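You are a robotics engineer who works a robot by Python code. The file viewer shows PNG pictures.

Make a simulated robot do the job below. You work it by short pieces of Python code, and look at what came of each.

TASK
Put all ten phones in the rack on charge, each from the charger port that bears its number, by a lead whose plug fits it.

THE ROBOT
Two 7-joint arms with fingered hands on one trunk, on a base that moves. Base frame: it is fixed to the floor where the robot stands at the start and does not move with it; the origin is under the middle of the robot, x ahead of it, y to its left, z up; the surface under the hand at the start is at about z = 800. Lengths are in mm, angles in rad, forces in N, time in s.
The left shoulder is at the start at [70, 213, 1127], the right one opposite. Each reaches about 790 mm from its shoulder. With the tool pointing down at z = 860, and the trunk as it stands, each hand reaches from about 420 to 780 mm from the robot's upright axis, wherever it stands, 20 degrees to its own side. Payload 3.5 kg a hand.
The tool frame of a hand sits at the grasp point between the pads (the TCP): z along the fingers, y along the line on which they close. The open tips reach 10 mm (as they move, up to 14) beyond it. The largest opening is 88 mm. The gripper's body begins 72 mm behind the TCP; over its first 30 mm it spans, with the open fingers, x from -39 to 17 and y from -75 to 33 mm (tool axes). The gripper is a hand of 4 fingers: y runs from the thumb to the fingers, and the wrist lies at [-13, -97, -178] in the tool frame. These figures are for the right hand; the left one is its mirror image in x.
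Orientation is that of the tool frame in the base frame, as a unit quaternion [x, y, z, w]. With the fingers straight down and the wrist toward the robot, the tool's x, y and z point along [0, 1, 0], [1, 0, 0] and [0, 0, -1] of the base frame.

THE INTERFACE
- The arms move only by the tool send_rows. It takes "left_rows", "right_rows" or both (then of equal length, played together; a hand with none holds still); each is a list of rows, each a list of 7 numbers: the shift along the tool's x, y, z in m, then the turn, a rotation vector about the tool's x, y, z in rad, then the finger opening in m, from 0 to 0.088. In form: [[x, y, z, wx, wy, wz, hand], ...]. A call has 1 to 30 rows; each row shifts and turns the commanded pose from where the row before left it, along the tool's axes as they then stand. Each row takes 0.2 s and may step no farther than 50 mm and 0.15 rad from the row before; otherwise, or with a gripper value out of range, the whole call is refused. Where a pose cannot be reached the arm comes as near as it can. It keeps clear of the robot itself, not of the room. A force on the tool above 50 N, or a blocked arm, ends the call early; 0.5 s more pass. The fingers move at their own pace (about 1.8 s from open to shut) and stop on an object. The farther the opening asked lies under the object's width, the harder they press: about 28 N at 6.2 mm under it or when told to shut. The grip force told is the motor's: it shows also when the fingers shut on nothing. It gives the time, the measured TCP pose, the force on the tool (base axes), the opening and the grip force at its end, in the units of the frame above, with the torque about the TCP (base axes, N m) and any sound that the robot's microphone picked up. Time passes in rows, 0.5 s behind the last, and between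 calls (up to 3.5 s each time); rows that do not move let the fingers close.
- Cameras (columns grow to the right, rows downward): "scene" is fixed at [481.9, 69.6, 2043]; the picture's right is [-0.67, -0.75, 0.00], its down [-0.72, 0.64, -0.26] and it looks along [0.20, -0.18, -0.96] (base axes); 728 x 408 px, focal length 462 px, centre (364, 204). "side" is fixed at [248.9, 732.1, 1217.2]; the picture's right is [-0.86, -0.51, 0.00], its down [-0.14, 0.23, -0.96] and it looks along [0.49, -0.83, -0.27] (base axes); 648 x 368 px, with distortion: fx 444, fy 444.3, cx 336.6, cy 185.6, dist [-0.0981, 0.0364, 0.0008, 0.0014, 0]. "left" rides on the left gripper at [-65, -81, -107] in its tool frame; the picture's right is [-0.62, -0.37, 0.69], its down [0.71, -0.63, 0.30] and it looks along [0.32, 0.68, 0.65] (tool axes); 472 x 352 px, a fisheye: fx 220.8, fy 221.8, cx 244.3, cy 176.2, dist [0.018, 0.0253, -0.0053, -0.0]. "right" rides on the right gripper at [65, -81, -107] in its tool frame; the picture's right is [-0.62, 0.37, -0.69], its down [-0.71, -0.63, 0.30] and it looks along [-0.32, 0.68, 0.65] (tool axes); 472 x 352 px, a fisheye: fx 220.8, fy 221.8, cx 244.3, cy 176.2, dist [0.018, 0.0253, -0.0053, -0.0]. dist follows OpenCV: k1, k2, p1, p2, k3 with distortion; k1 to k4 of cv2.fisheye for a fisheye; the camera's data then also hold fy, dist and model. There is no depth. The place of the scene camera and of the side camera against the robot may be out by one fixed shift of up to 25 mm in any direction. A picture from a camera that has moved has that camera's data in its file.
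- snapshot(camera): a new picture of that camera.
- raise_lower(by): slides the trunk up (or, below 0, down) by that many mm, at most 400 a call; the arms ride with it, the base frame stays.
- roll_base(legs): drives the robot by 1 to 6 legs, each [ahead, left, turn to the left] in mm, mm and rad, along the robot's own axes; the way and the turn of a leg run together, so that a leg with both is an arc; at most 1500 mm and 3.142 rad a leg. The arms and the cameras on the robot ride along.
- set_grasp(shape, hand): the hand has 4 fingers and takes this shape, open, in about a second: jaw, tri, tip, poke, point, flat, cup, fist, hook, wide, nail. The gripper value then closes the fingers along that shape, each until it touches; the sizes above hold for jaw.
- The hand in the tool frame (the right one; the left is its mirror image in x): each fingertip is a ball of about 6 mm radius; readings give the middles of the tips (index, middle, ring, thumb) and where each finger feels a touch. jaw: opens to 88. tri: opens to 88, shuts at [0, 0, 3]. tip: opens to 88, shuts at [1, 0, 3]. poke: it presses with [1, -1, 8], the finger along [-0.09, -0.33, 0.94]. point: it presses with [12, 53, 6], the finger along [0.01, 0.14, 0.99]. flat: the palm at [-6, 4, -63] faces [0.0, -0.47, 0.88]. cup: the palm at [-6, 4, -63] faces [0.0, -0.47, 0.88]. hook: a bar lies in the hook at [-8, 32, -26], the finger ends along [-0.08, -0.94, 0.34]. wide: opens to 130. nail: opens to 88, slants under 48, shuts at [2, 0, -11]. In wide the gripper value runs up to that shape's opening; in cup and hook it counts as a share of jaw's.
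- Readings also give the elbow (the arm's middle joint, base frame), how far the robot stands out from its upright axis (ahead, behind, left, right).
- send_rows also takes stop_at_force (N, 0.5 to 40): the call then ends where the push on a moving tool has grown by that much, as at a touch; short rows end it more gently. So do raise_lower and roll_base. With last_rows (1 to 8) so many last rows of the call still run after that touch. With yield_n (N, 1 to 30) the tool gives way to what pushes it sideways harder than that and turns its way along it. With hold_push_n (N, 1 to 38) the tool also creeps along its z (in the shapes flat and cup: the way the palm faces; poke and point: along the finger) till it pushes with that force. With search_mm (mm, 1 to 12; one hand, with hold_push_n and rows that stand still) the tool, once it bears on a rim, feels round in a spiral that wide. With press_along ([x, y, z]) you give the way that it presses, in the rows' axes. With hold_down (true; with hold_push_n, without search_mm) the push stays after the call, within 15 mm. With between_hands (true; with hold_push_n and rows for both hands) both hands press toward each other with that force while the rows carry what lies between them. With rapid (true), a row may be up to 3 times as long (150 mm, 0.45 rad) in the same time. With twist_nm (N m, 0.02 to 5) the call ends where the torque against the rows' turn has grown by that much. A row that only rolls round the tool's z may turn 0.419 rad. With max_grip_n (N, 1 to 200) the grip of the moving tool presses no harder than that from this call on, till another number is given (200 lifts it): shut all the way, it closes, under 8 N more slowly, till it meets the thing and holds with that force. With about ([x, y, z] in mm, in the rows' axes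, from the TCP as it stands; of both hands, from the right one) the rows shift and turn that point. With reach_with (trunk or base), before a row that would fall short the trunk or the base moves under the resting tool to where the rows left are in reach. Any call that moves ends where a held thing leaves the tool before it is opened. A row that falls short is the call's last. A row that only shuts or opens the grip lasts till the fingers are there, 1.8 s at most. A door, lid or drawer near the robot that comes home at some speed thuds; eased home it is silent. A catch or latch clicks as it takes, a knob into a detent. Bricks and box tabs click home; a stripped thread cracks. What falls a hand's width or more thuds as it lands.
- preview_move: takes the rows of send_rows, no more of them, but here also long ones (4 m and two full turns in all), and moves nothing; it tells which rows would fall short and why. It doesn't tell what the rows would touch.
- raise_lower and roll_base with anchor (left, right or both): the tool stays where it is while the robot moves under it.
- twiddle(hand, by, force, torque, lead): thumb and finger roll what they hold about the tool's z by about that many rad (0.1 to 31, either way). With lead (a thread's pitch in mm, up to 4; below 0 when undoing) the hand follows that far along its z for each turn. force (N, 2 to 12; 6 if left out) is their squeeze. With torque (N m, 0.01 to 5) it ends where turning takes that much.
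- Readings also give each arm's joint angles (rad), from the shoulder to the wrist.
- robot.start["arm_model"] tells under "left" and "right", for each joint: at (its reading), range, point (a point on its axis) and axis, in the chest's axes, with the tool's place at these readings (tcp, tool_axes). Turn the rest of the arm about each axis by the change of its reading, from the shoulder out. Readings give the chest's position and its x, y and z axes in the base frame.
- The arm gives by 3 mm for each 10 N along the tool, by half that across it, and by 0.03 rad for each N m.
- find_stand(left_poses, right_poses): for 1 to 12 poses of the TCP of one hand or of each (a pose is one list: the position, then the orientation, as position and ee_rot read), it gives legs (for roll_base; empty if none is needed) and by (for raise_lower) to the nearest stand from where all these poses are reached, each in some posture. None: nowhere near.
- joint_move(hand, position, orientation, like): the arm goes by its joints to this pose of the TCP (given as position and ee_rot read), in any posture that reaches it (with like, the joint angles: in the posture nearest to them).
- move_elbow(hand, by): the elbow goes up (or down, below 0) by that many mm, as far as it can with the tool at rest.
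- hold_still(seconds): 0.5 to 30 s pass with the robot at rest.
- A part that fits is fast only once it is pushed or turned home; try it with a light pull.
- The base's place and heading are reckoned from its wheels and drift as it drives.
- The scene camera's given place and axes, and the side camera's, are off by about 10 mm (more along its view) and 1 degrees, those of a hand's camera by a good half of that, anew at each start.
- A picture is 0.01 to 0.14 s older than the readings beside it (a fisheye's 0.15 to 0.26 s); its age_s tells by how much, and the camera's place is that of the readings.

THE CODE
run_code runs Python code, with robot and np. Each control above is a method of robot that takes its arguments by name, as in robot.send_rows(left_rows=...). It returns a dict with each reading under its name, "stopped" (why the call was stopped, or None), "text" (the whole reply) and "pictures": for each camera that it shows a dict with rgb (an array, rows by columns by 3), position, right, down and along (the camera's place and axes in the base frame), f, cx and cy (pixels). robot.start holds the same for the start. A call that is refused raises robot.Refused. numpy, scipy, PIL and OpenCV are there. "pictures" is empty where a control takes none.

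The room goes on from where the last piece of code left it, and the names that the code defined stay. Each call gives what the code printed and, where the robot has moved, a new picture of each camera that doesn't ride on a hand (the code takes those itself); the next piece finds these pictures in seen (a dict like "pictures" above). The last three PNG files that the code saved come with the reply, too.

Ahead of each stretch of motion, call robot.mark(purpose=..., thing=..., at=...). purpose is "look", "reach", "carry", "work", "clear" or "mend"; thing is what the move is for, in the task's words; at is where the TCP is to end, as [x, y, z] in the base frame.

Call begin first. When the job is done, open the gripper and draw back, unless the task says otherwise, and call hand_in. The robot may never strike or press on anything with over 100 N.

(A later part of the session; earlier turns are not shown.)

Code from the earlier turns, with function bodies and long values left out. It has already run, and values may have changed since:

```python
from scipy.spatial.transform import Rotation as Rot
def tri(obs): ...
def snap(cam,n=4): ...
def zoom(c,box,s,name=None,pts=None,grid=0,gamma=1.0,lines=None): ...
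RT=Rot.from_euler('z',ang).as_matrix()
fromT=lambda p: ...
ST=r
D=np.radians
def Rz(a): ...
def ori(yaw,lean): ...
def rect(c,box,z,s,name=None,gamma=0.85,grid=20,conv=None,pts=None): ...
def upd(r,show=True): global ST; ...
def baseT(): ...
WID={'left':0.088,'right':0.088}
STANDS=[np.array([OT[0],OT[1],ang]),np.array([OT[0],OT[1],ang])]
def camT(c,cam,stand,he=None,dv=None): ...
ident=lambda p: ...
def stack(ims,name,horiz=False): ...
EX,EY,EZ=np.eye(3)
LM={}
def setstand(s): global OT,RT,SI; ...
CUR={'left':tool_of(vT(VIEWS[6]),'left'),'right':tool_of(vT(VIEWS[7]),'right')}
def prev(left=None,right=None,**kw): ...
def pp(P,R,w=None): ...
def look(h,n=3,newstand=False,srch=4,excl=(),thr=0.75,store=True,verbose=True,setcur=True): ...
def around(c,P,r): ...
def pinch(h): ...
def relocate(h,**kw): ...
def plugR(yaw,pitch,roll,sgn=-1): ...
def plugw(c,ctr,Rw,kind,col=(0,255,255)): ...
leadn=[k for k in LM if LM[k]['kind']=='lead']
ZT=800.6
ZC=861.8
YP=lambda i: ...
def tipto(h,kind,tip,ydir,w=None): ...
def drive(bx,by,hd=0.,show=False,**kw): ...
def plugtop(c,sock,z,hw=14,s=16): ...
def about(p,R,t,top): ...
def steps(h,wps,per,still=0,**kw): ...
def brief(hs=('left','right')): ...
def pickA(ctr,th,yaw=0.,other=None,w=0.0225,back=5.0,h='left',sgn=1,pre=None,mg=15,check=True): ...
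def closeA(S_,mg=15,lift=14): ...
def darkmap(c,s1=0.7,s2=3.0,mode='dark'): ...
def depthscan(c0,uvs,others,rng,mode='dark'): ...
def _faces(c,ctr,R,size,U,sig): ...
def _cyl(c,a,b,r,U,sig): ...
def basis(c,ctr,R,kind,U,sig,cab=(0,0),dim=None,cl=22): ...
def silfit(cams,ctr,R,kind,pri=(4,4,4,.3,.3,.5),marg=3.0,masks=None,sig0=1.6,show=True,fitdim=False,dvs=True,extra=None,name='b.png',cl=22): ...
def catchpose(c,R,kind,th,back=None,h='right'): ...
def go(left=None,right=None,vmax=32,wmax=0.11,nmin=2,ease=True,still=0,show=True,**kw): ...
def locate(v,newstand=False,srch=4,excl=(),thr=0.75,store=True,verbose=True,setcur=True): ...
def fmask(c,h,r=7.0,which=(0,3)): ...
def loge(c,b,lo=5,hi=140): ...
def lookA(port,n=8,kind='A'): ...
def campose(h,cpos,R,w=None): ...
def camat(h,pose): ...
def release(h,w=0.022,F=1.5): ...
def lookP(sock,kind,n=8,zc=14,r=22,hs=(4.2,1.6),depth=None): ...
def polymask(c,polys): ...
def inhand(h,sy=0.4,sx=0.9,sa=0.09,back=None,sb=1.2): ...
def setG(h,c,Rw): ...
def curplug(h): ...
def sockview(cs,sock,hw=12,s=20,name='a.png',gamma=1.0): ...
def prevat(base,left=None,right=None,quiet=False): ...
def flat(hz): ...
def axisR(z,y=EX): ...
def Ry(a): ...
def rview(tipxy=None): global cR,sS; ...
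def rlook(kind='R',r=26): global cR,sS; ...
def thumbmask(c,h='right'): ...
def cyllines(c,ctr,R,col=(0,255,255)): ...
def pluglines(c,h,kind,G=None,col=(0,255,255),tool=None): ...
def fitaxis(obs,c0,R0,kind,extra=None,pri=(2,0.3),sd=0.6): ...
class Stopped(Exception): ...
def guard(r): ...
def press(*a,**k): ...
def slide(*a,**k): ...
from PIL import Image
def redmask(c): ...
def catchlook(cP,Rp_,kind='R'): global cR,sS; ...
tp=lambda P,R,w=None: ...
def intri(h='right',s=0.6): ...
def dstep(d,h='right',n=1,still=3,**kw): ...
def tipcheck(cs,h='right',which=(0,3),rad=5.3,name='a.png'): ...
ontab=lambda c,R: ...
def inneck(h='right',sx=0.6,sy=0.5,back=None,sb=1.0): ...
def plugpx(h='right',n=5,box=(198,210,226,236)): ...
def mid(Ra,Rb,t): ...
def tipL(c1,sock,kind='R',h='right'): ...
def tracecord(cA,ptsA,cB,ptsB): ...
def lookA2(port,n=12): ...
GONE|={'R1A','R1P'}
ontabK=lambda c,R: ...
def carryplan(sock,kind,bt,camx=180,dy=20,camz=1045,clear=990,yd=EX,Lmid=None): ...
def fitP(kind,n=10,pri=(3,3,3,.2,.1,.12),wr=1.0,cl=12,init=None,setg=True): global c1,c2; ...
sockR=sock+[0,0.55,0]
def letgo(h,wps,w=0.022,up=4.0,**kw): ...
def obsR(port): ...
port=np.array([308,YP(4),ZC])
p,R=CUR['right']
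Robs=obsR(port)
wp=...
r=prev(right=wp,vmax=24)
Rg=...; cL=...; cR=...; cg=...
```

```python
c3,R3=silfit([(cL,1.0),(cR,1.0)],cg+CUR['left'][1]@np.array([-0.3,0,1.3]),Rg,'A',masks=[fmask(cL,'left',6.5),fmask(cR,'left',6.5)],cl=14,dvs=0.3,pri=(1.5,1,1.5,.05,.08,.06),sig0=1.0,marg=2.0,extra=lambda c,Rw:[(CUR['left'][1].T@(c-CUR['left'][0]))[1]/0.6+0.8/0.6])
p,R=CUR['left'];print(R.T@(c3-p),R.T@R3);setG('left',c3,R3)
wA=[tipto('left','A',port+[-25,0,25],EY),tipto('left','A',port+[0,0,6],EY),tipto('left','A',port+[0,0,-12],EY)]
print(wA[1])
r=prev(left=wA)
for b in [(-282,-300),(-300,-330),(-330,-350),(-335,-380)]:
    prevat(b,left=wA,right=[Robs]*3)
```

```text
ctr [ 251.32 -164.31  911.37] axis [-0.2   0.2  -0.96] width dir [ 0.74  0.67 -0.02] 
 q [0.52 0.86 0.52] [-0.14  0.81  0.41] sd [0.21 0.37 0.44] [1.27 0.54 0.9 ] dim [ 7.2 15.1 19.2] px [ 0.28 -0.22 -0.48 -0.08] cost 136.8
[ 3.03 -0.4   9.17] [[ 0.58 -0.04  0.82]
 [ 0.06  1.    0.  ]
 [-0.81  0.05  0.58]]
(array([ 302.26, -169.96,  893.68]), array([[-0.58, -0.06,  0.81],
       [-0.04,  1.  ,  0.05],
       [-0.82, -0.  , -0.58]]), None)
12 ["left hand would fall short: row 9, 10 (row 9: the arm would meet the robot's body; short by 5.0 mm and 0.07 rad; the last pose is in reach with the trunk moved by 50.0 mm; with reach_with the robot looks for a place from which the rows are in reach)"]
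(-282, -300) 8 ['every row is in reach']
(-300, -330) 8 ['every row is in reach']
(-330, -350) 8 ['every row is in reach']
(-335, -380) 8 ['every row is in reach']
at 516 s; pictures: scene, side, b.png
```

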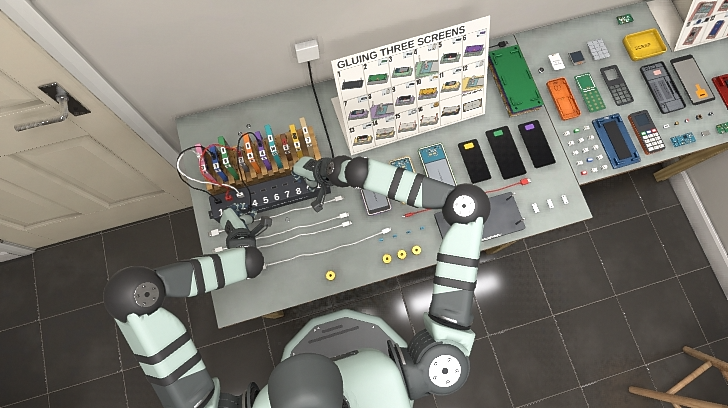

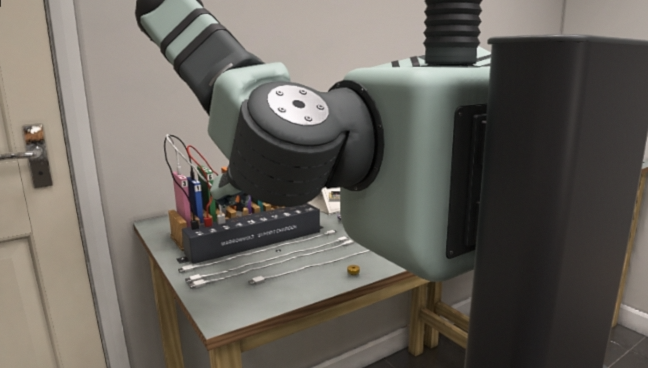

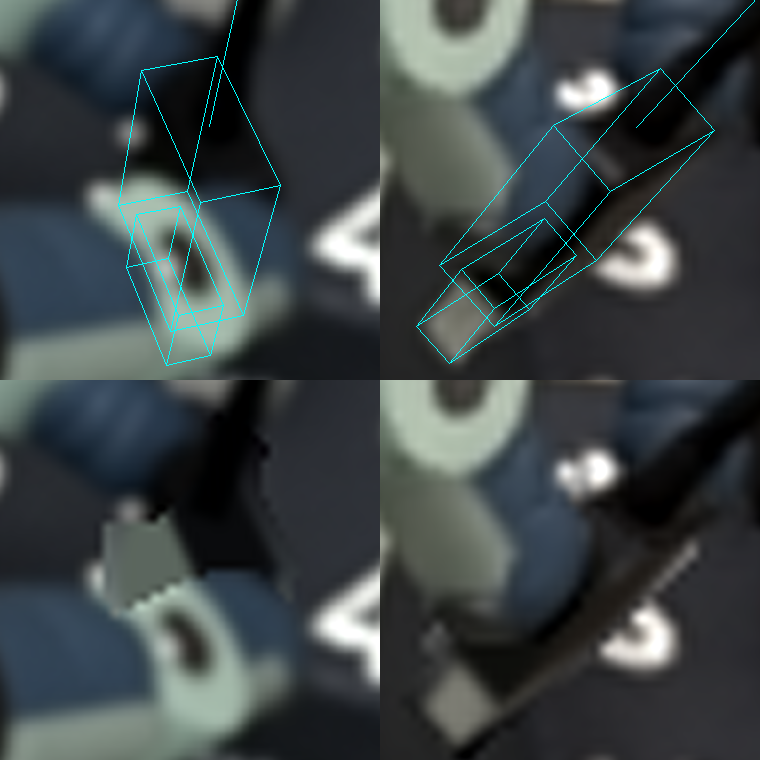

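```python
robot.mark(purpose='carry',thing='black lead to port 4',at=fromT(wA[2][0]).tolist())
guard(drive(-300,-320));cL=relocate('left',excl=leadn);cR=look('right',4,excl=leadn,store=False)
wA=[tipto('left','A',port+[-35,-15,28],Rz(D(-15))@EY),tipto('left','A',port+[-8,-1,14],EY),tipto('left','A',port+[0,0,5],EY)]
Robs=campose('right',[200,port[1]-175,1030],ori(D(40),D(10)),0.024)
r=prev(left=wA+[tipto('left','A',port+[0,0,-12],EY)],right=[Robs])
if 'every row' in r['text']:
    guard(go(left=wA,right=[Robs],vmax=18,wmax=0.1,still=2))
    c1,c2=lookA2(port)
```

```text
drive: stopped None baseT [-300.28 -324.66    0.01] []
left n 20 inl 19 med 0.22 dv [ 0.27  0.   -0.64] [ 1.96 -1.32 -0.89] sd [0.33 0.47 0.35]
baseT [-300.06 -324.24    0.  ]
  pinch at [ 231.23 -229.86  917.66] was [ 231.63 -229.37  917.52] dR [ 0.52  0.43 -0.89]
right n 24 inl 22 med 0.2 dv [ 1.3   1.1  -1.68] [ 1.55 -0.89 -1.17] sd [0.3  0.36 0.37]
  pinch at [ 255.04 -377.13  916.84] was [ 254.37 -379.11  917.42] dR [-0.13 -0.28  0.14]
11 ['every row is in reach']
t 521.3 stopped: None []
  left T [ 301.8 -171.1  893.8] F [ 0.   0.1 -0.3] w 9.8 g 6.7 q [ 1.93 -0.31  0.5   1.49  1.33  0.18  2.15]  [[-1.1, 7.7, 3.5], -, -, [0.0, -8.3, 2.7]]
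  right T [ 289.1 -329.4  918.6] F [ 0.1 -0.2 -0. ] w 26.3 g 0.1 q [ 1.85  0.35  1.14  1.4   0.61 -0.17 -1.01] 
tip-port [-0.25 -0.01  5.27] axis [-0.  0. -1.] F [ 0.03  0.15 -0.28]
at 521 s; pictures: scene, side, a.png
```

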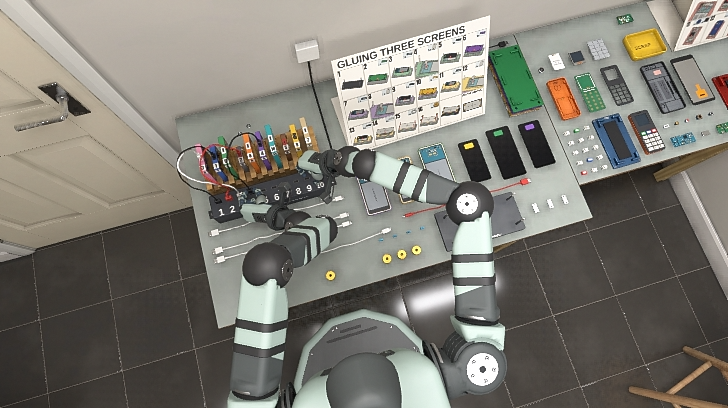

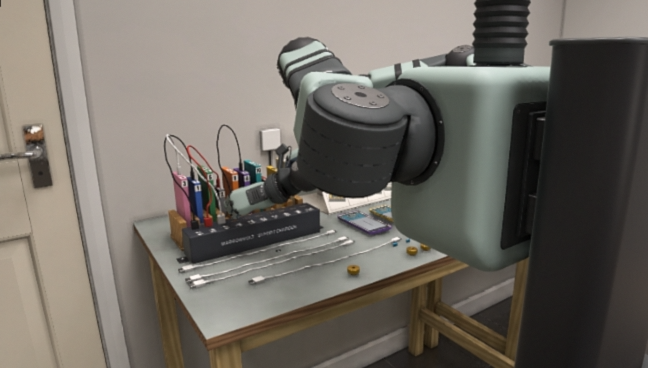

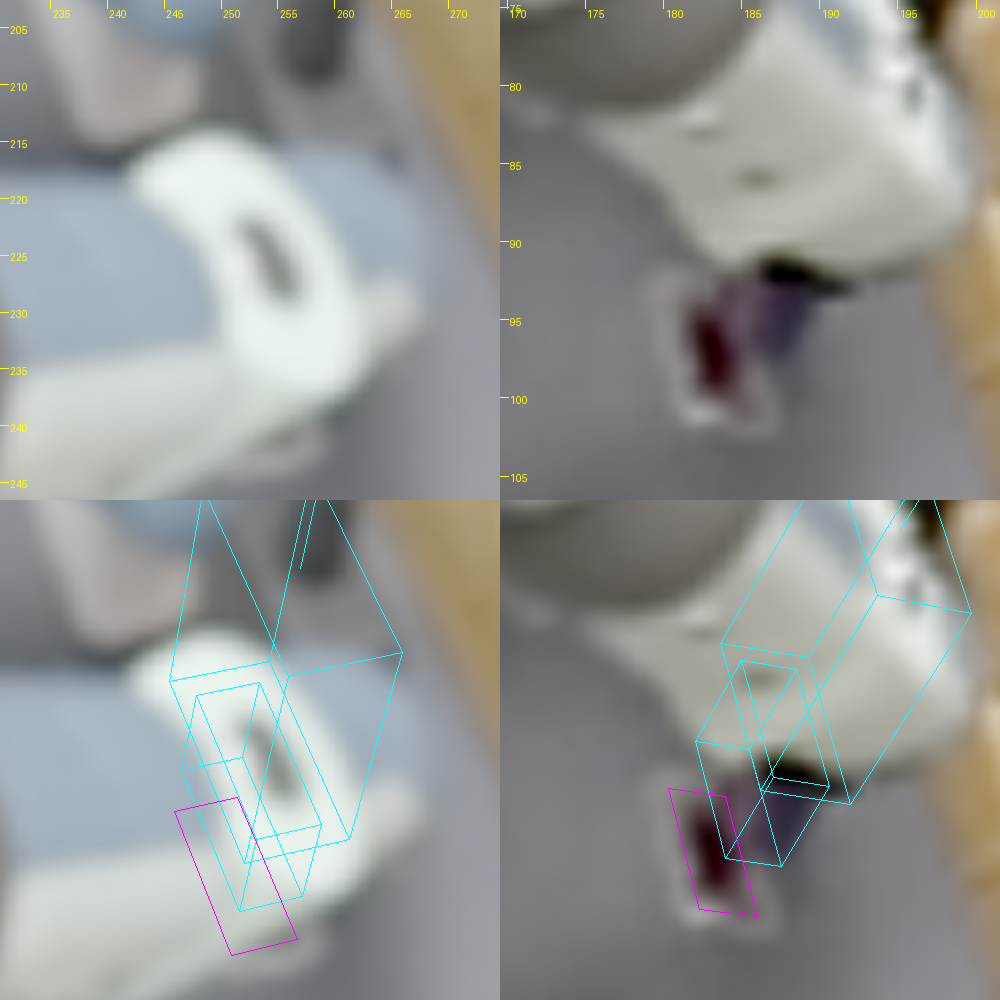

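```python
robot.mark(purpose='work',thing='black lead into port 4',at=fromT(tipto('left','A',port+[0,0,-9],EY)[0]).tolist())
r=dstep([-0.1,0,-9.5],h='left',n=6,still=1,stop_at_force=2.5)
c1,c2=lookA2(port,8);print(ST['left_fingertips'])
```

```text
t 523.1 stopped stopped in row 6 (left hand): the force  [] cmd [-0.1  0.  -9.5] read [ 0.14 -0.71 -5.8 ] F [0.49 0.58 0.6 ] g 9.2 left_touch: [[-0.6, 7.9, 3.2], -, -, [0.0, -8.2, 1.2]]
   tips [-0.9, 11.4, 4.3] [6.3, -1.3, -50.8] [-0.7, -11.6, 1.9] w  px 
tip-port [ 0.14 -0.03 -1.11] axis [-0.  0. -1.] F [0.49 0.58 0.6 ]
[[-0.9, 11.4, 4.3], [6.3, -1.3, -50.8], [21.0, -2.6, -55.7], [-0.7, -11.6, 1.9]]
at 523 s; pictures: scene, side, a.png
```

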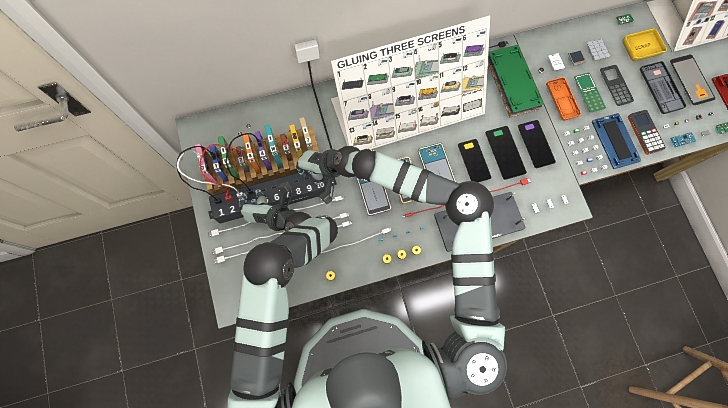

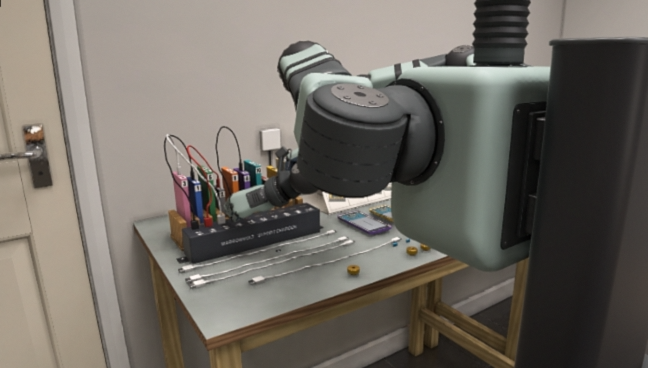

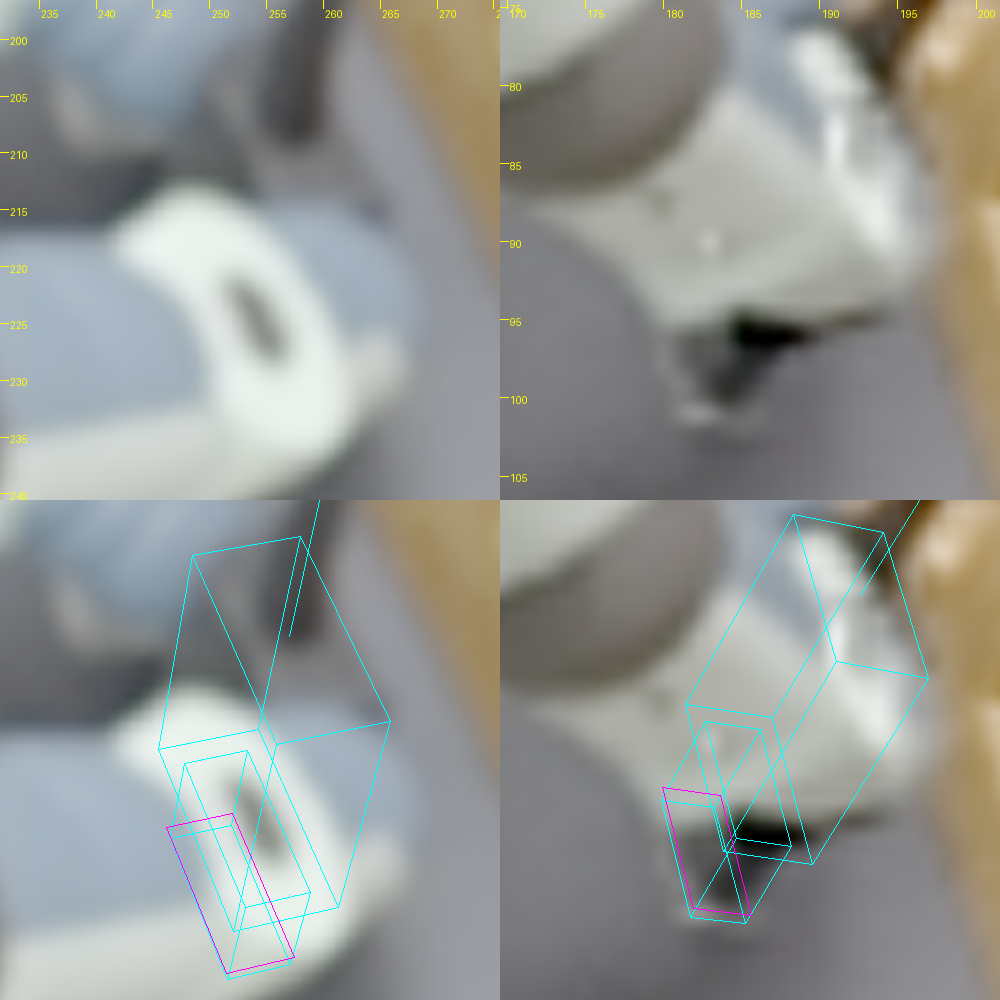

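```python
r=press('left',8,n=5,shift=(0.8,-0.3,0),max_grip_n=28);print(ST['left_fingertips'])
c1,c2=lookA2(port,8)
```

```text
t 524.5 stopped: None []
  left T [ 304.1 -171.5  884.5] F [-0.6  0.8  4.6] w 8.0 g 28.1 q [ 1.89 -0.32  0.48  1.46  1.32  0.2   2.15]  [[-0.7, 9.3, 2.9], -, -, [-0.4, -7.0, 1.7]]
moved [ 2.19  0.32 -3.5 ] meanF [-0.58  0.82  4.65] left_touch: [[-0.7, 9.3, 2.9], -, -, [-0.4, -7.0, 1.7]]
[[-0.6, 10.7, 4.1], [6.3, -1.3, -50.8], [21.4, -3.6, -54.7], [-2.2, -10.2, 1.6]]
tip-port [ 0.87  0.21 -3.71] axis [-0.  0. -1.] F [-0.58  0.82  4.65]
at 524 s; pictures: scene, side, a.png
```

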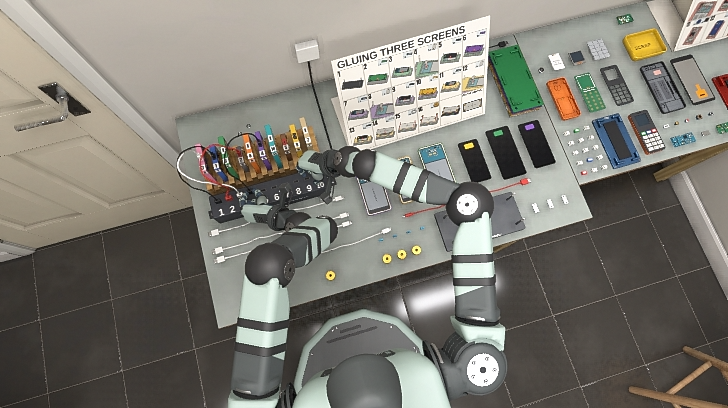

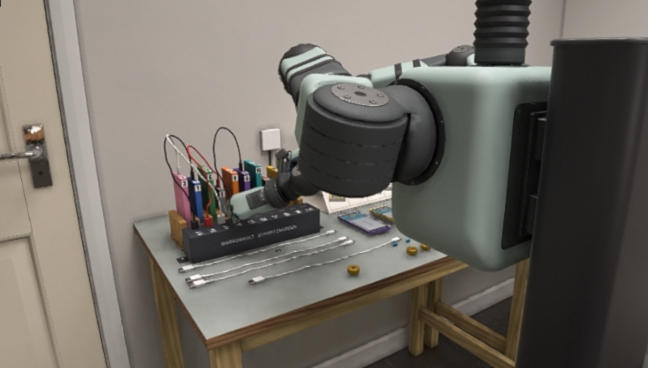

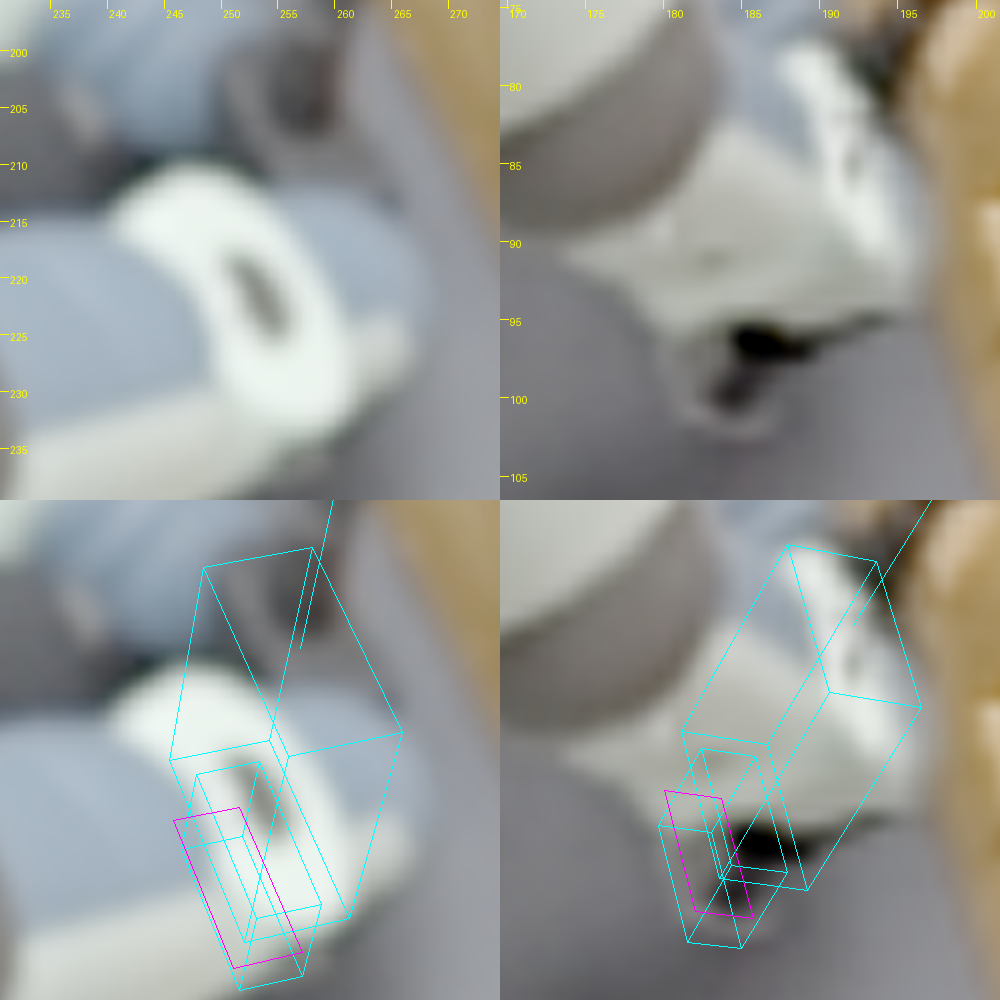

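```python
r=press('left',16,n=9,shift=(0.3,0.2,0),max_grip_n=28);print(ST['left_fingertips'])
c1,c2=lookA2(port,8)
```

```text
t 526.8 stopped: None ['heard: snap']
  left T [ 302.6 -171.3  878.4] F [-2.3  1.  13.2] w 7.9 g 27.2 q [ 1.87 -0.32  0.47  1.44  1.32  0.2   2.15]  [[-0.7, 9.5, 3.8], -, -, [-0.1, -7.0, 2.1]]
moved [-1.48  0.26 -6.1 ] meanF [-2.3   1.05 13.18] left_touch: [[-0.7, 9.5, 3.8], -, -, [-0.1, -7.0, 2.1]]
[[-0.6, 10.7, 4.1], [6.3, -1.3, -50.8], [21.4, -3.6, -54.7], [-0.2, -10.8, 1.6]]
tip-port [  0.54  -0.86 -10.68] axis [ 0.  0. -1.] F [-2.3   1.05 13.18]
at 527 s; pictures: scene, side, a.png
```

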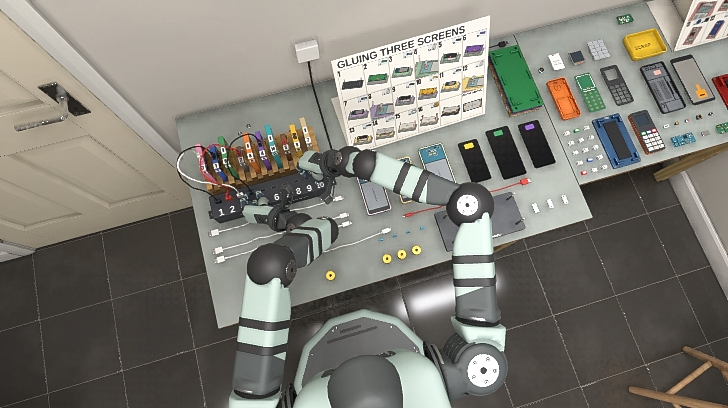

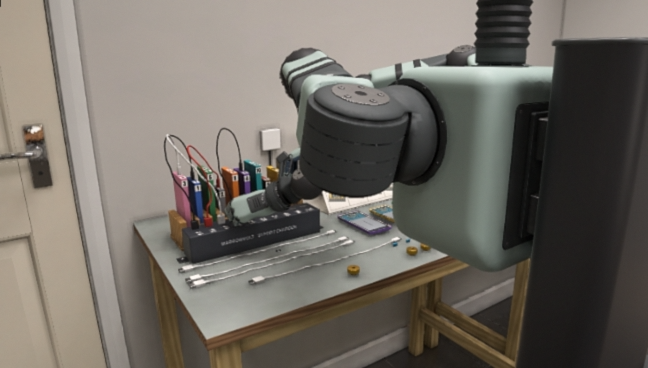

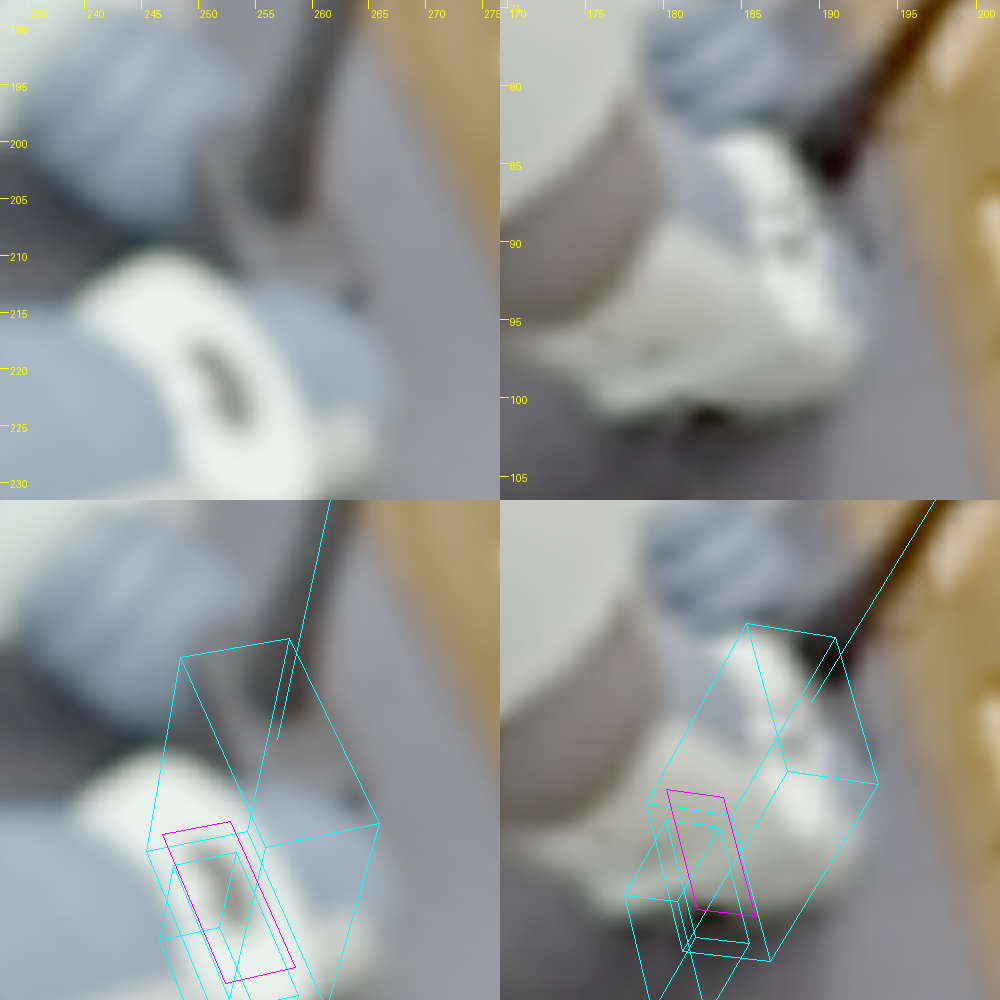

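```python
GONE|={'K1A','K1P','top5','top3'}
p,R=CUR['left']
wp=[(p-14*R[:,2]+[0,-1,2],R,0.019),(p-50*R[:,2]+[0,-2,8],R,0.021),(p+[-100,-10,70],mid(R,ori(D(30),D(-20)),0.4),0.022)]
robot.mark(purpose='clear',thing='black lead in port 4',at=fromT(wp[-1][0]).tolist())
r=prev(left=wp,vmax=20)
letgo('left',wp,w=0.019,up=4.0,vmax=20)
cL=look('left',6,excl=leadn,store=False);cR=look('right',6,excl=leadn,store=False)
stack([Image.fromarray(np.clip(c['rgb'],0,255).astype(np.uint8)).resize((708,528),Image.BICUBIC) for c in (cL,cR)],'a.png',True)
print(robot.start['arm_model']['left']['range']);print(sorted(LM.keys()) if isinstance(LM,dict) else LM)
sC=camT(snap('scene',12),'scene',STANDS[0])
rect(sC,(-20,640,-1150,-400),ZT,1.6,'b.png',conv=ident,grid=50)
```

```text
9 ['every row is in reach']
t 528.2 stopped: None []
  left T [ 303.3 -172.5  876.4] F [-0.  -1.   0.5] w 23.8 g 0.1 q [ 1.87 -0.32  0.47  1.44  1.32  0.2   2.15]  [[-2.7, 22.7, -0.4], -, -, -]
t 530.6 stopped: None []
  left T [ 202.4 -180.5  944.8] F [ 0.  -0.1  0.8] w 21.6 g 0.0 q [ 2.33 -0.18  0.65  2.21  1.23  0.34  2.03] 
left n 24 inl 22 med 0.21 dv [ 0.18  0.83 -0.5 ] [1.42 0.14 0.56] sd [0.32 0.4  0.32]
  pinch at [ 204.69 -180.94  940.56] was [ 204.87 -182.28  944.06] dR [-1.48  3.02  3.18]
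right n 26 inl 22 med 0.23 dv [-0.71  3.55 -1.88] [ 2.2  -0.53 -0.21] sd [0.26 0.28 0.32]
  pinch at [ 288.05 -327.06  912.97] was [ 287.24 -327.84  913.45] dR [-0.51 -0.35  0.71]
[[-1.15192, 2.96706], [-0.40143, 2.56563], [-2.56563, 2.56563], [0.03491, 2.51327], [-1.46608, 1.46608], [-2.00713, 2.00713], [-3.00197, 3.00197]]
['K0A', 'K0P', 'K1A', 'K1P', 'R1A', 'R1P', 'W0A', 'W0P', 'W1A', 'W1P', 'W2A', 'W2P', 'W3A', 'W3P', 'W4A', 'W4P', 'fl0', 'lab0', 'lab1', 'lab2', 'lab3', 'lab4', 'lab5', 'lab6', 'lab7', 'lab8', 'lab9', 'n1', 'n10', 'n2', 'n3', 'n4', 'n5', 'n6', 'n7', 'n8', 'n9', 'nut0', 'nut1', 'nut2', 'nut3', 'ring', 'screwR', 'sp0', 'sp1', 'sp2', 'sp3', 'top0', 'top1', 'top2', 'top3', 'top4', 'top5', 'top6', 'top7', 'top8', 'top9', 'txt0', 'txt1', 'txt2', 'txt3']
at 531 s; pictures: scene, side, a.png, b.png
```

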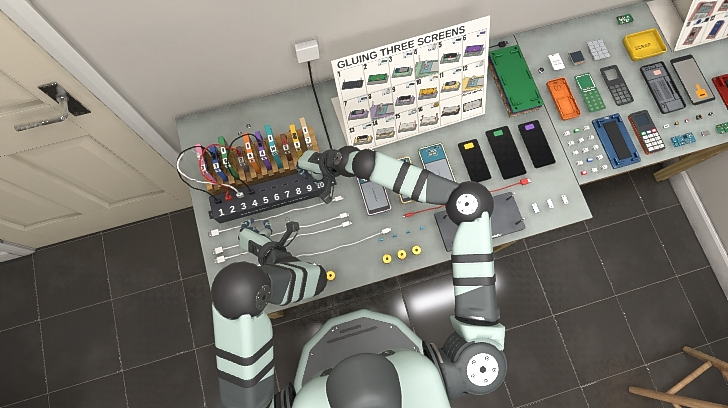

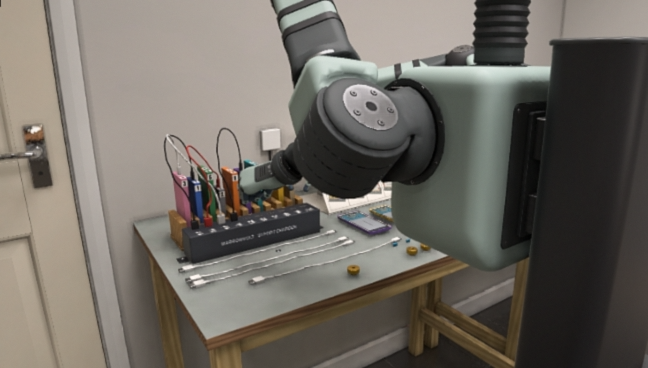

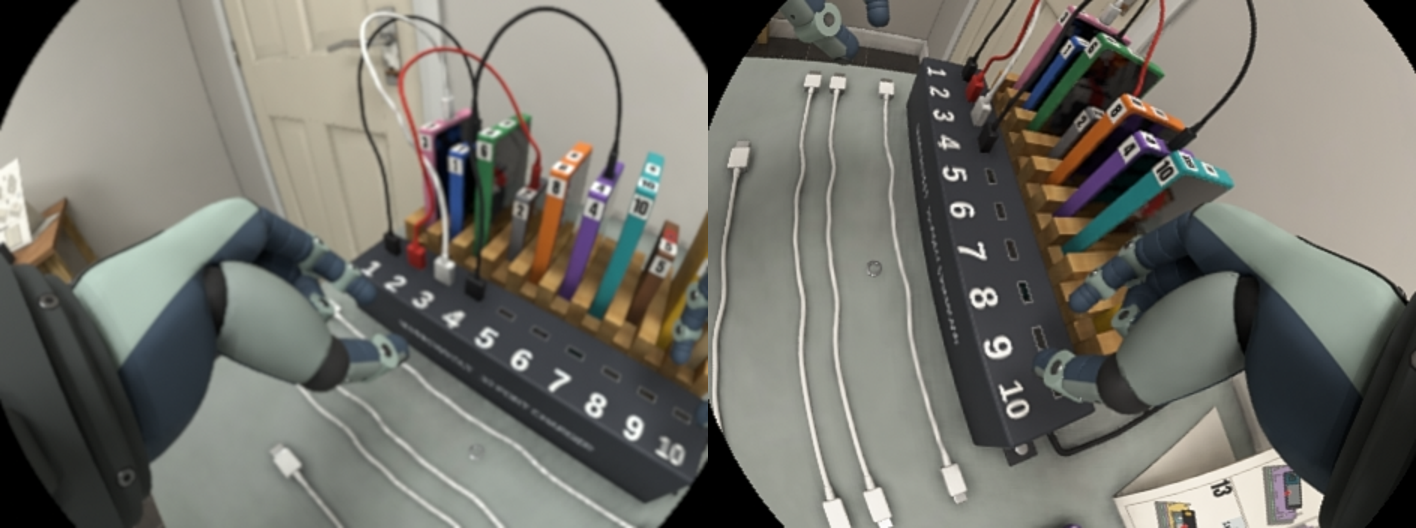

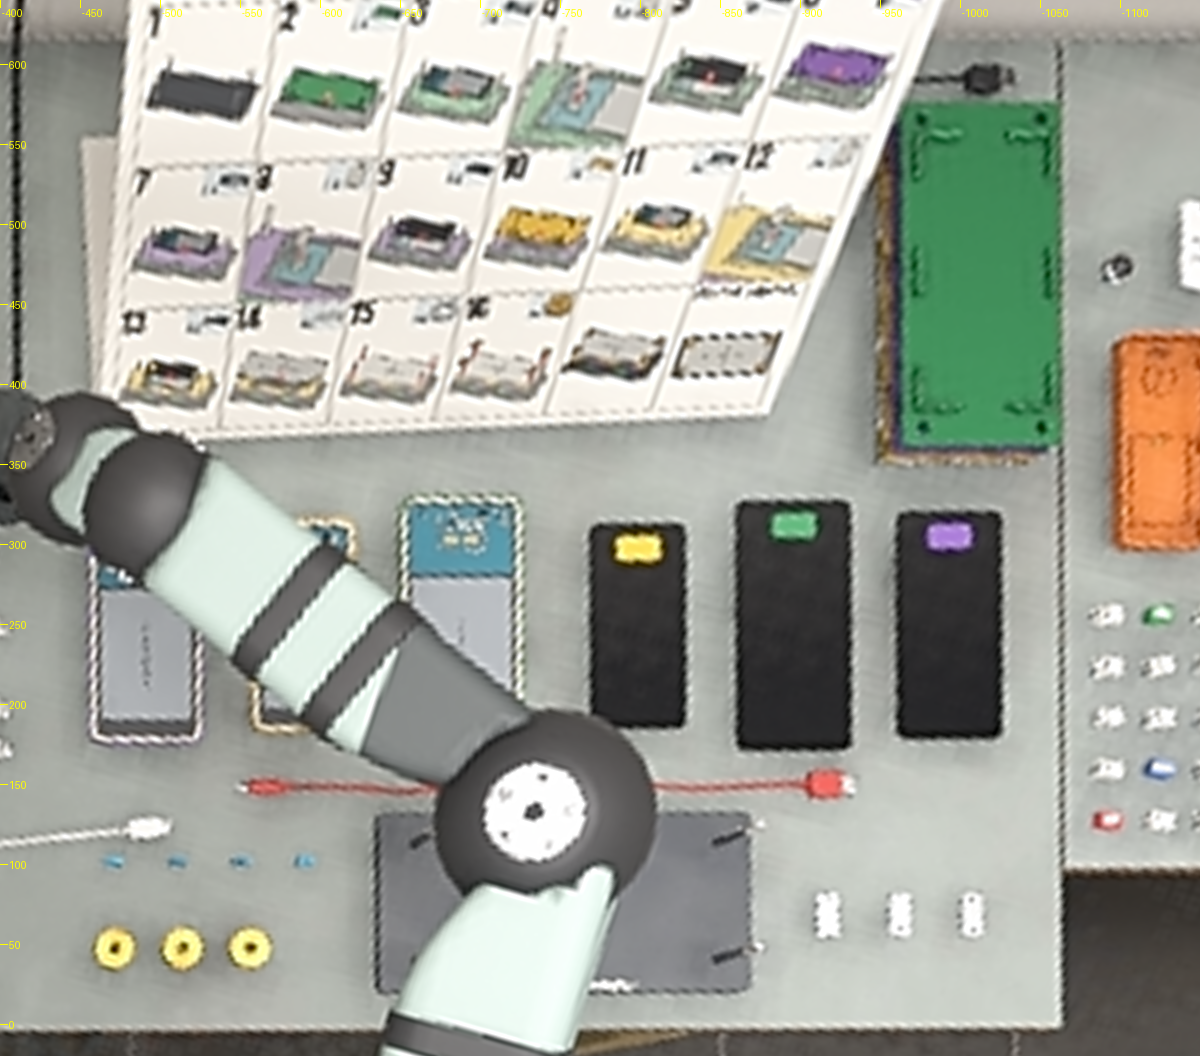

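```python
print(sC['position'])
rect(sC,(0,220,-1000,-780),ZT,4.5,'a.png',conv=ident,grid=20)
cp=sC['position']
for base,top in(((112,-846),(124,-877)),((41,-846),(48,-877))):
    d0=np.hypot(*(np.array(base)-cp[:2]));d1=np.hypot(*(np.array(top)-cp[:2]));print((cp[2]-ZT)*(1-d0/d1)+8)
def fs(h,poses):
    ps=[[*map(float,fromT(p)),*map(float,Rot.from_matrix(RT@R).as_quat())] for p,R,*_ in poses]
    r=robot.find_stand(**{h+'_poses':ps});return [l for l in r['text'].split('\n') if 'fingertips' not in l][:4]
Pg=np.array([148,-906,ZT+6])
for ln in (20,30):
    R=ori(np.pi,D(ln));print(ln,R[:,2],fs('left',[pp(Pg,R),pp(Pg+[0,0,40],R)]))
print(baseT())
```

```text
[-107.83 -335.15 2050.7 ]
78.46330515395555
78.33921315874507
20 [-0.   -0.34 -0.94] ['legs: [[225.0, -375.0, 0.0]]', 'by: 0.0']
30 [-0.   -0.5  -0.87] ['legs: [[225.0, -375.0, 0.0]]', 'by: 0.0']
[-300.1  -324.15    0.  ]
at 531 s; pictures: scene, side, a.png
```

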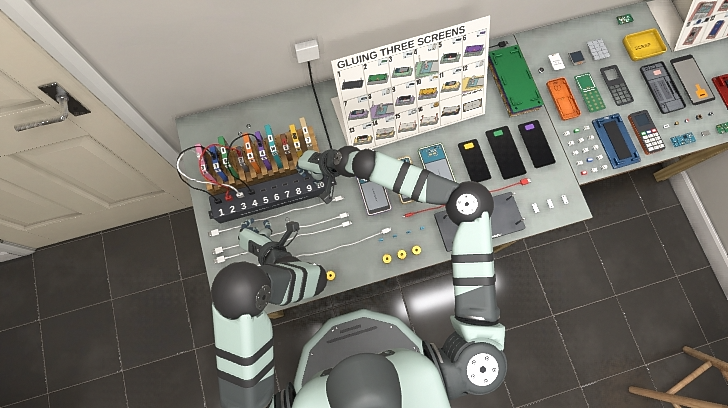

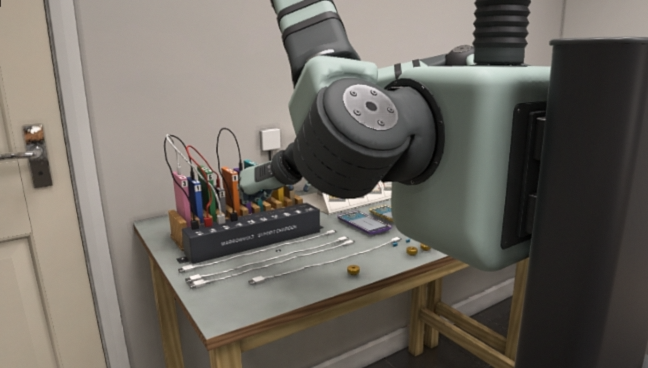

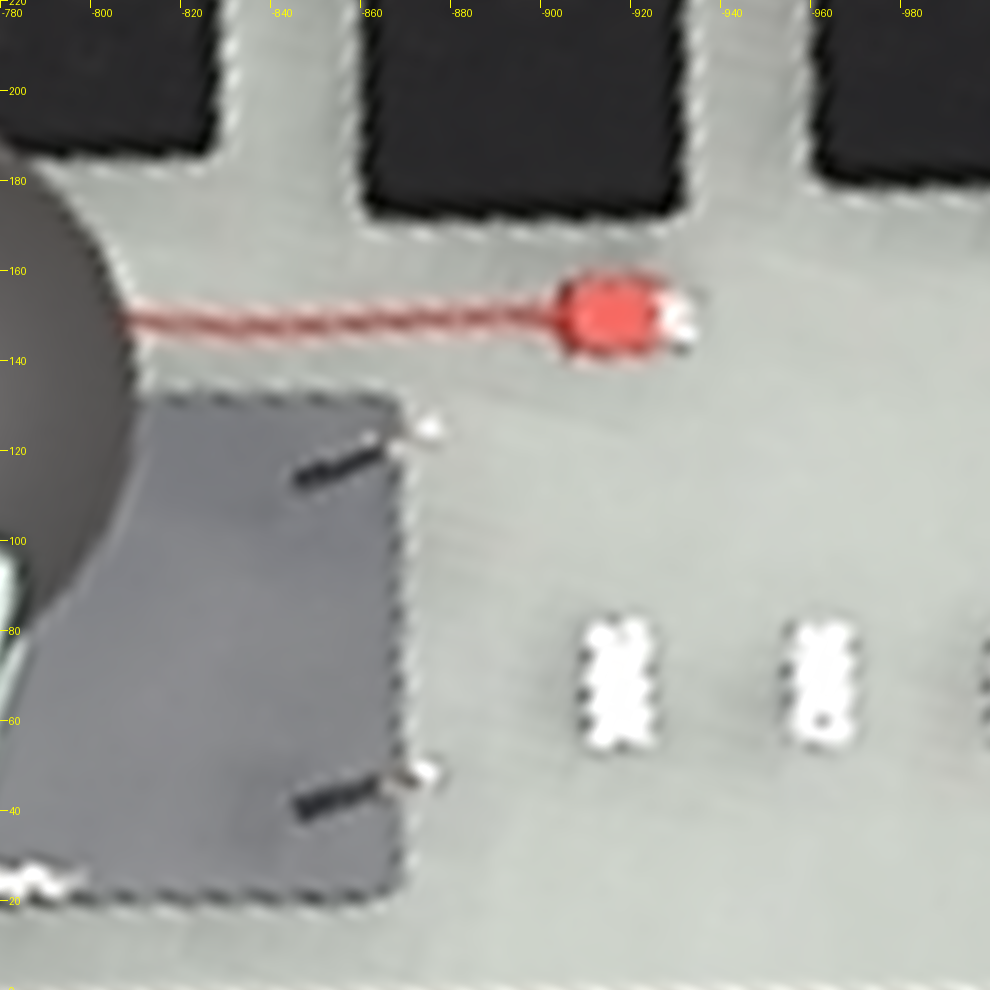

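```python
def prevat2(base,left=None,right=None,quiet=False):
    "preview as if the base stood at base=(x,y,heading) with the arms as they are now"
    b=baseT();A=Rz(b[2]-base[2]);tf=lambda w:None if w is None else [(A@(np.asarray(x[0])-[base[0],base[1],0])+[b[0],b[1],0],A@x[1],*x[2:]) for x in w]
    return prevat(b[:2],tf(left),tf(right),quiet)
def ride(h,base):
    "pose of hand h after a drive to base"
    b=baseT();A=Rz(base[2]-b[2]);p,R=CUR[h];return A@(p-[b[0],b[1],0])+[base[0],base[1],0],A@R
Pg=np.array([149,-908,ZT+6])
for base in [(-282,-760,0),(-282,-900,0),(-290,-650,D(-30)),(-300,-750,D(-30)),(-300,-550,D(-45)),(-300,-650,D(-45)),(-320,-500,D(-60))]:
    p0,R0=ride('left',base);y0=np.arctan2(R0[1,1],R0[0,1])
    wl=[pp([190,-850,990],ori(-D(60),D(0))),pp([170,-880,960],ori(-D(130),D(12))),pp(Pg+[0,0,80],ori(-D(179),D(22))),pp(Pg,ori(-D(179),D(22)))]
    pr_,Rr_=ride('right',base)
    print(base,ride('left',base)[0].round(),pr_.round());prevat2(base,left=wl)
```

```text
(-282, -760, 0) [ 221. -618.  943.] [ 307. -766.  917.]
[-300.1  -324.15] 37 ['left hand would fall short: row 9, 10, 11, 12, 13, 14, 15, 16, 17, 18, 19 (row 9: the arm would meet the other arm; short by 12.0 mm and 0.262 rad; the last pose is in reach with the trunk moved by 50.0 mm; with reach_with the robot looks for a place from which the rows are in reach)']
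(-282, -900, 0) [ 221. -758.  943.] [ 307. -906.  917.]
[-300.1  -324.15] 37 ['every row is in reach']
(-290, -650, np.float64(-0.5235987755982988)) [ 217. -779.  943.] [ 217. -950.  917.]
[-300.1  -324.15] 33 ['every row is in reach']
(-300, -750, np.float64(-0.5235987755982988)) [ 207. -879.  943.] [  207. -1050.   917.]
[-300.1  -324.15] 33 ['every row is in reach']
(-300, -550, np.float64(-0.7853981633974483)) [ 156. -805.  943.] [ 112. -971.  917.]
[-300.1  -324.15] 31 ['every row is in reach']
(-300, -650, np.float64(-0.7853981633974483)) [ 156. -905.  943.] [  112. -1071.   917.]
[-300.1  -324.15] 31 ['every row is in reach']
(-320, -500, np.float64(-1.0471975511965976)) [  55. -865.  943.] [  -31. -1013.   917.]
[-300.1  -324.15] 30 ['every row is in reach']
at 531 s; pictures: scene, side
```

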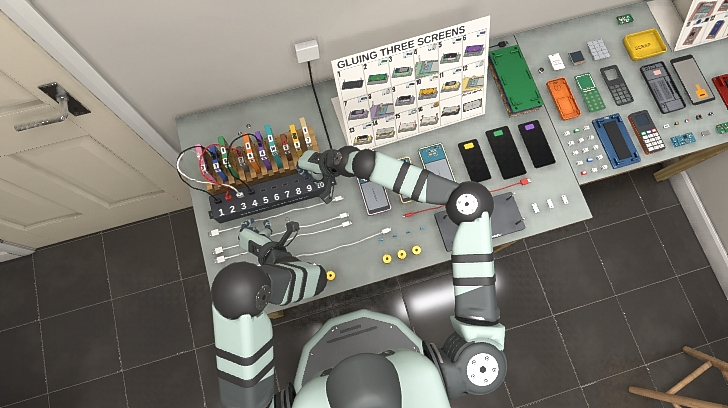

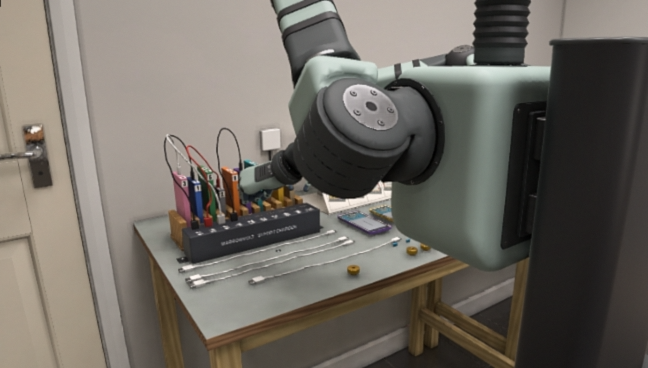

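```python
base=(-308,-610,D(-45));print(ride('left',base)[0],ride('right',base)[0])
robot.mark(purpose='reach',thing='second red lead, large plug',at=fromT(Pg).tolist())
guard(drive(*base))
print(baseT(),pinch('left'),pinch('right'))
cL=camT(snap('left',6),'left',STANDS[SI]);cR=camT(snap('right',6),'right',STANDS[SI])
stack([Image.fromarray(np.clip(c['rgb'],0,255).astype(np.uint8)).resize((708,528),Image.BICUBIC) for c in (cL,cR)],'a.png',True)
```

```text
[ 148.39 -865.46  943.48] [  104.38 -1030.7    916.71]
drive: stopped None baseT [-307.16 -606.83   -0.81] []
[-307.16 -606.83   -0.81] [ 140.44 -876.13  941.16] [   89.38 -1037.22   913.96]
at 534 s; pictures: scene, side, a.png
```

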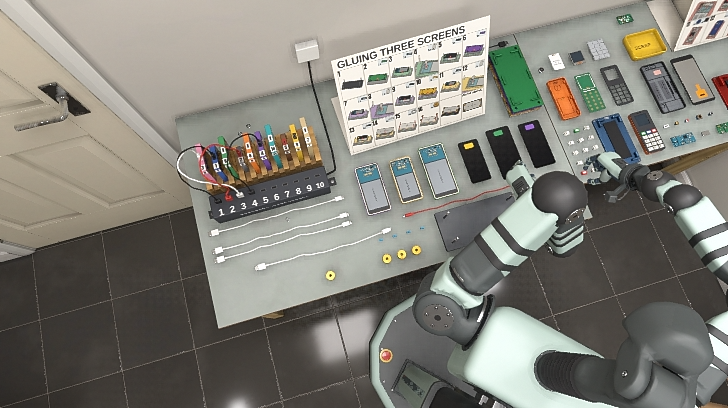

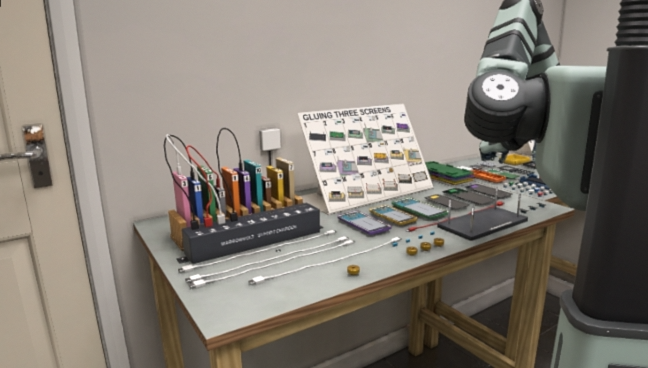

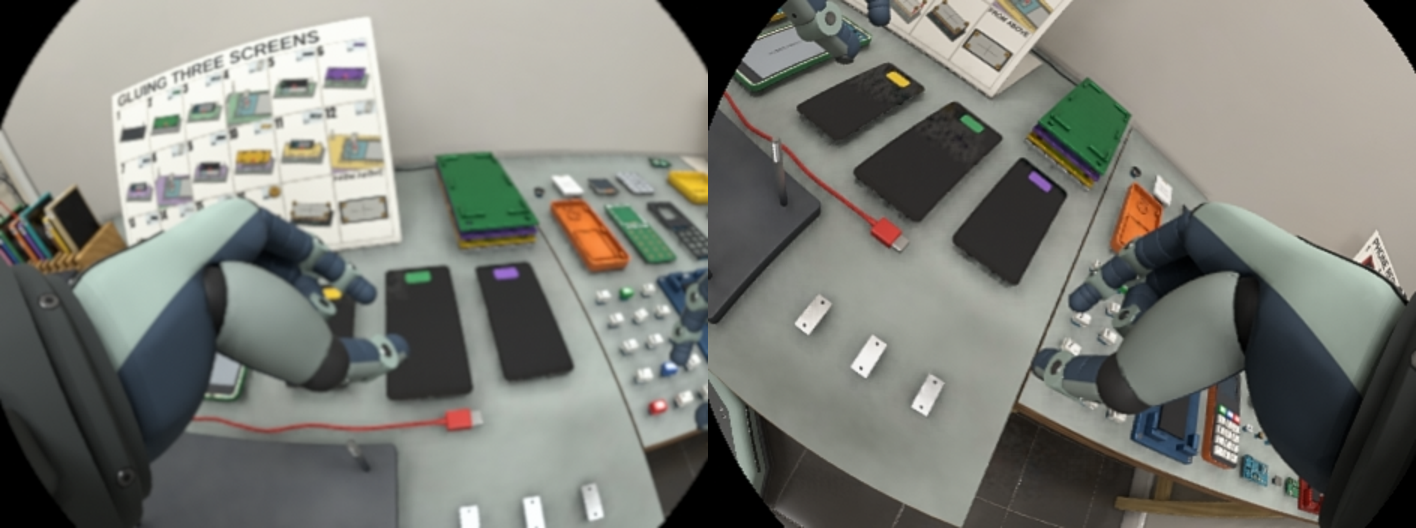

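```python
cL=camT(snap('left',12),'left',STANDS[SI]);cR=camT(snap('right',12),'right',STANDS[SI]);cLfar,cRfar=cL,cR
sS=camT(snap('side',12),'side',STANDS[0]);sC=camT(snap('scene',12),'scene',STANDS[0]);sSfar=sS
f=lambda u,v:(u/1.5,v/1.5);g=lambda u,v:((u-708)/1.5,v/1.5)
XA,res=tri([(cL,f(459,420)),(cR,g(886,232))]);print('A',XA,res)
print('pin top',tri([(cL,f(350,443)),(cR,g(775,141))]),'pin base',tri([(cL,f(366,468)),(cR,g(783,203))]))
cA,RA=silfit([(cL,1.0),(cR,1.0)],XA-[0,0,2.5],plugR(0,0,0,-1),'A',extra=lambda c,R:[R[2,2]/0.01,R[2,1]/0.01],cl=14,dvs=0.5)
Image.fromarray(np.clip(cL['rgb'],0,255).astype(np.uint8)).crop((230,80,400,330)).resize((680,1000),Image.BICUBIC).save('a.png')
Image.fromarray(np.clip(cR['rgb'],0,255).astype(np.uint8)).crop((20,0,320,200)).resize((1200,800),Image.BICUBIC).save('c.png')
```

```text
A [ 140.23 -921.93  803.45] [array([ 0. , -0.1]), array([-0.1,  0.1])]
pin top (array([ 104.58, -848.98,  871.27]), [array([-0.2,  0.5]), array([ 0.5, -0.3])]) pin base (array([ 104.08, -849.12,  810.39]), [array([-0.2,  0.7]), array([ 0.6, -0.4])])
ctr [ 140.71 -921.45  802.05] axis [-0. -1. -0.] width dir [-1.    0.   -0.01] 
 q [ 1.1  -0.49 -0.48] [-0.21 -0.18  0.35] sd [1.18 0.65 0.43] [0.54 0.53 0.53] dim [ 7.2 15.1 19.2] px [ 0.07  0.21  0.06 -0.09] cost 146.1
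at 534 s; pictures: b.png, a.png, c.png
```

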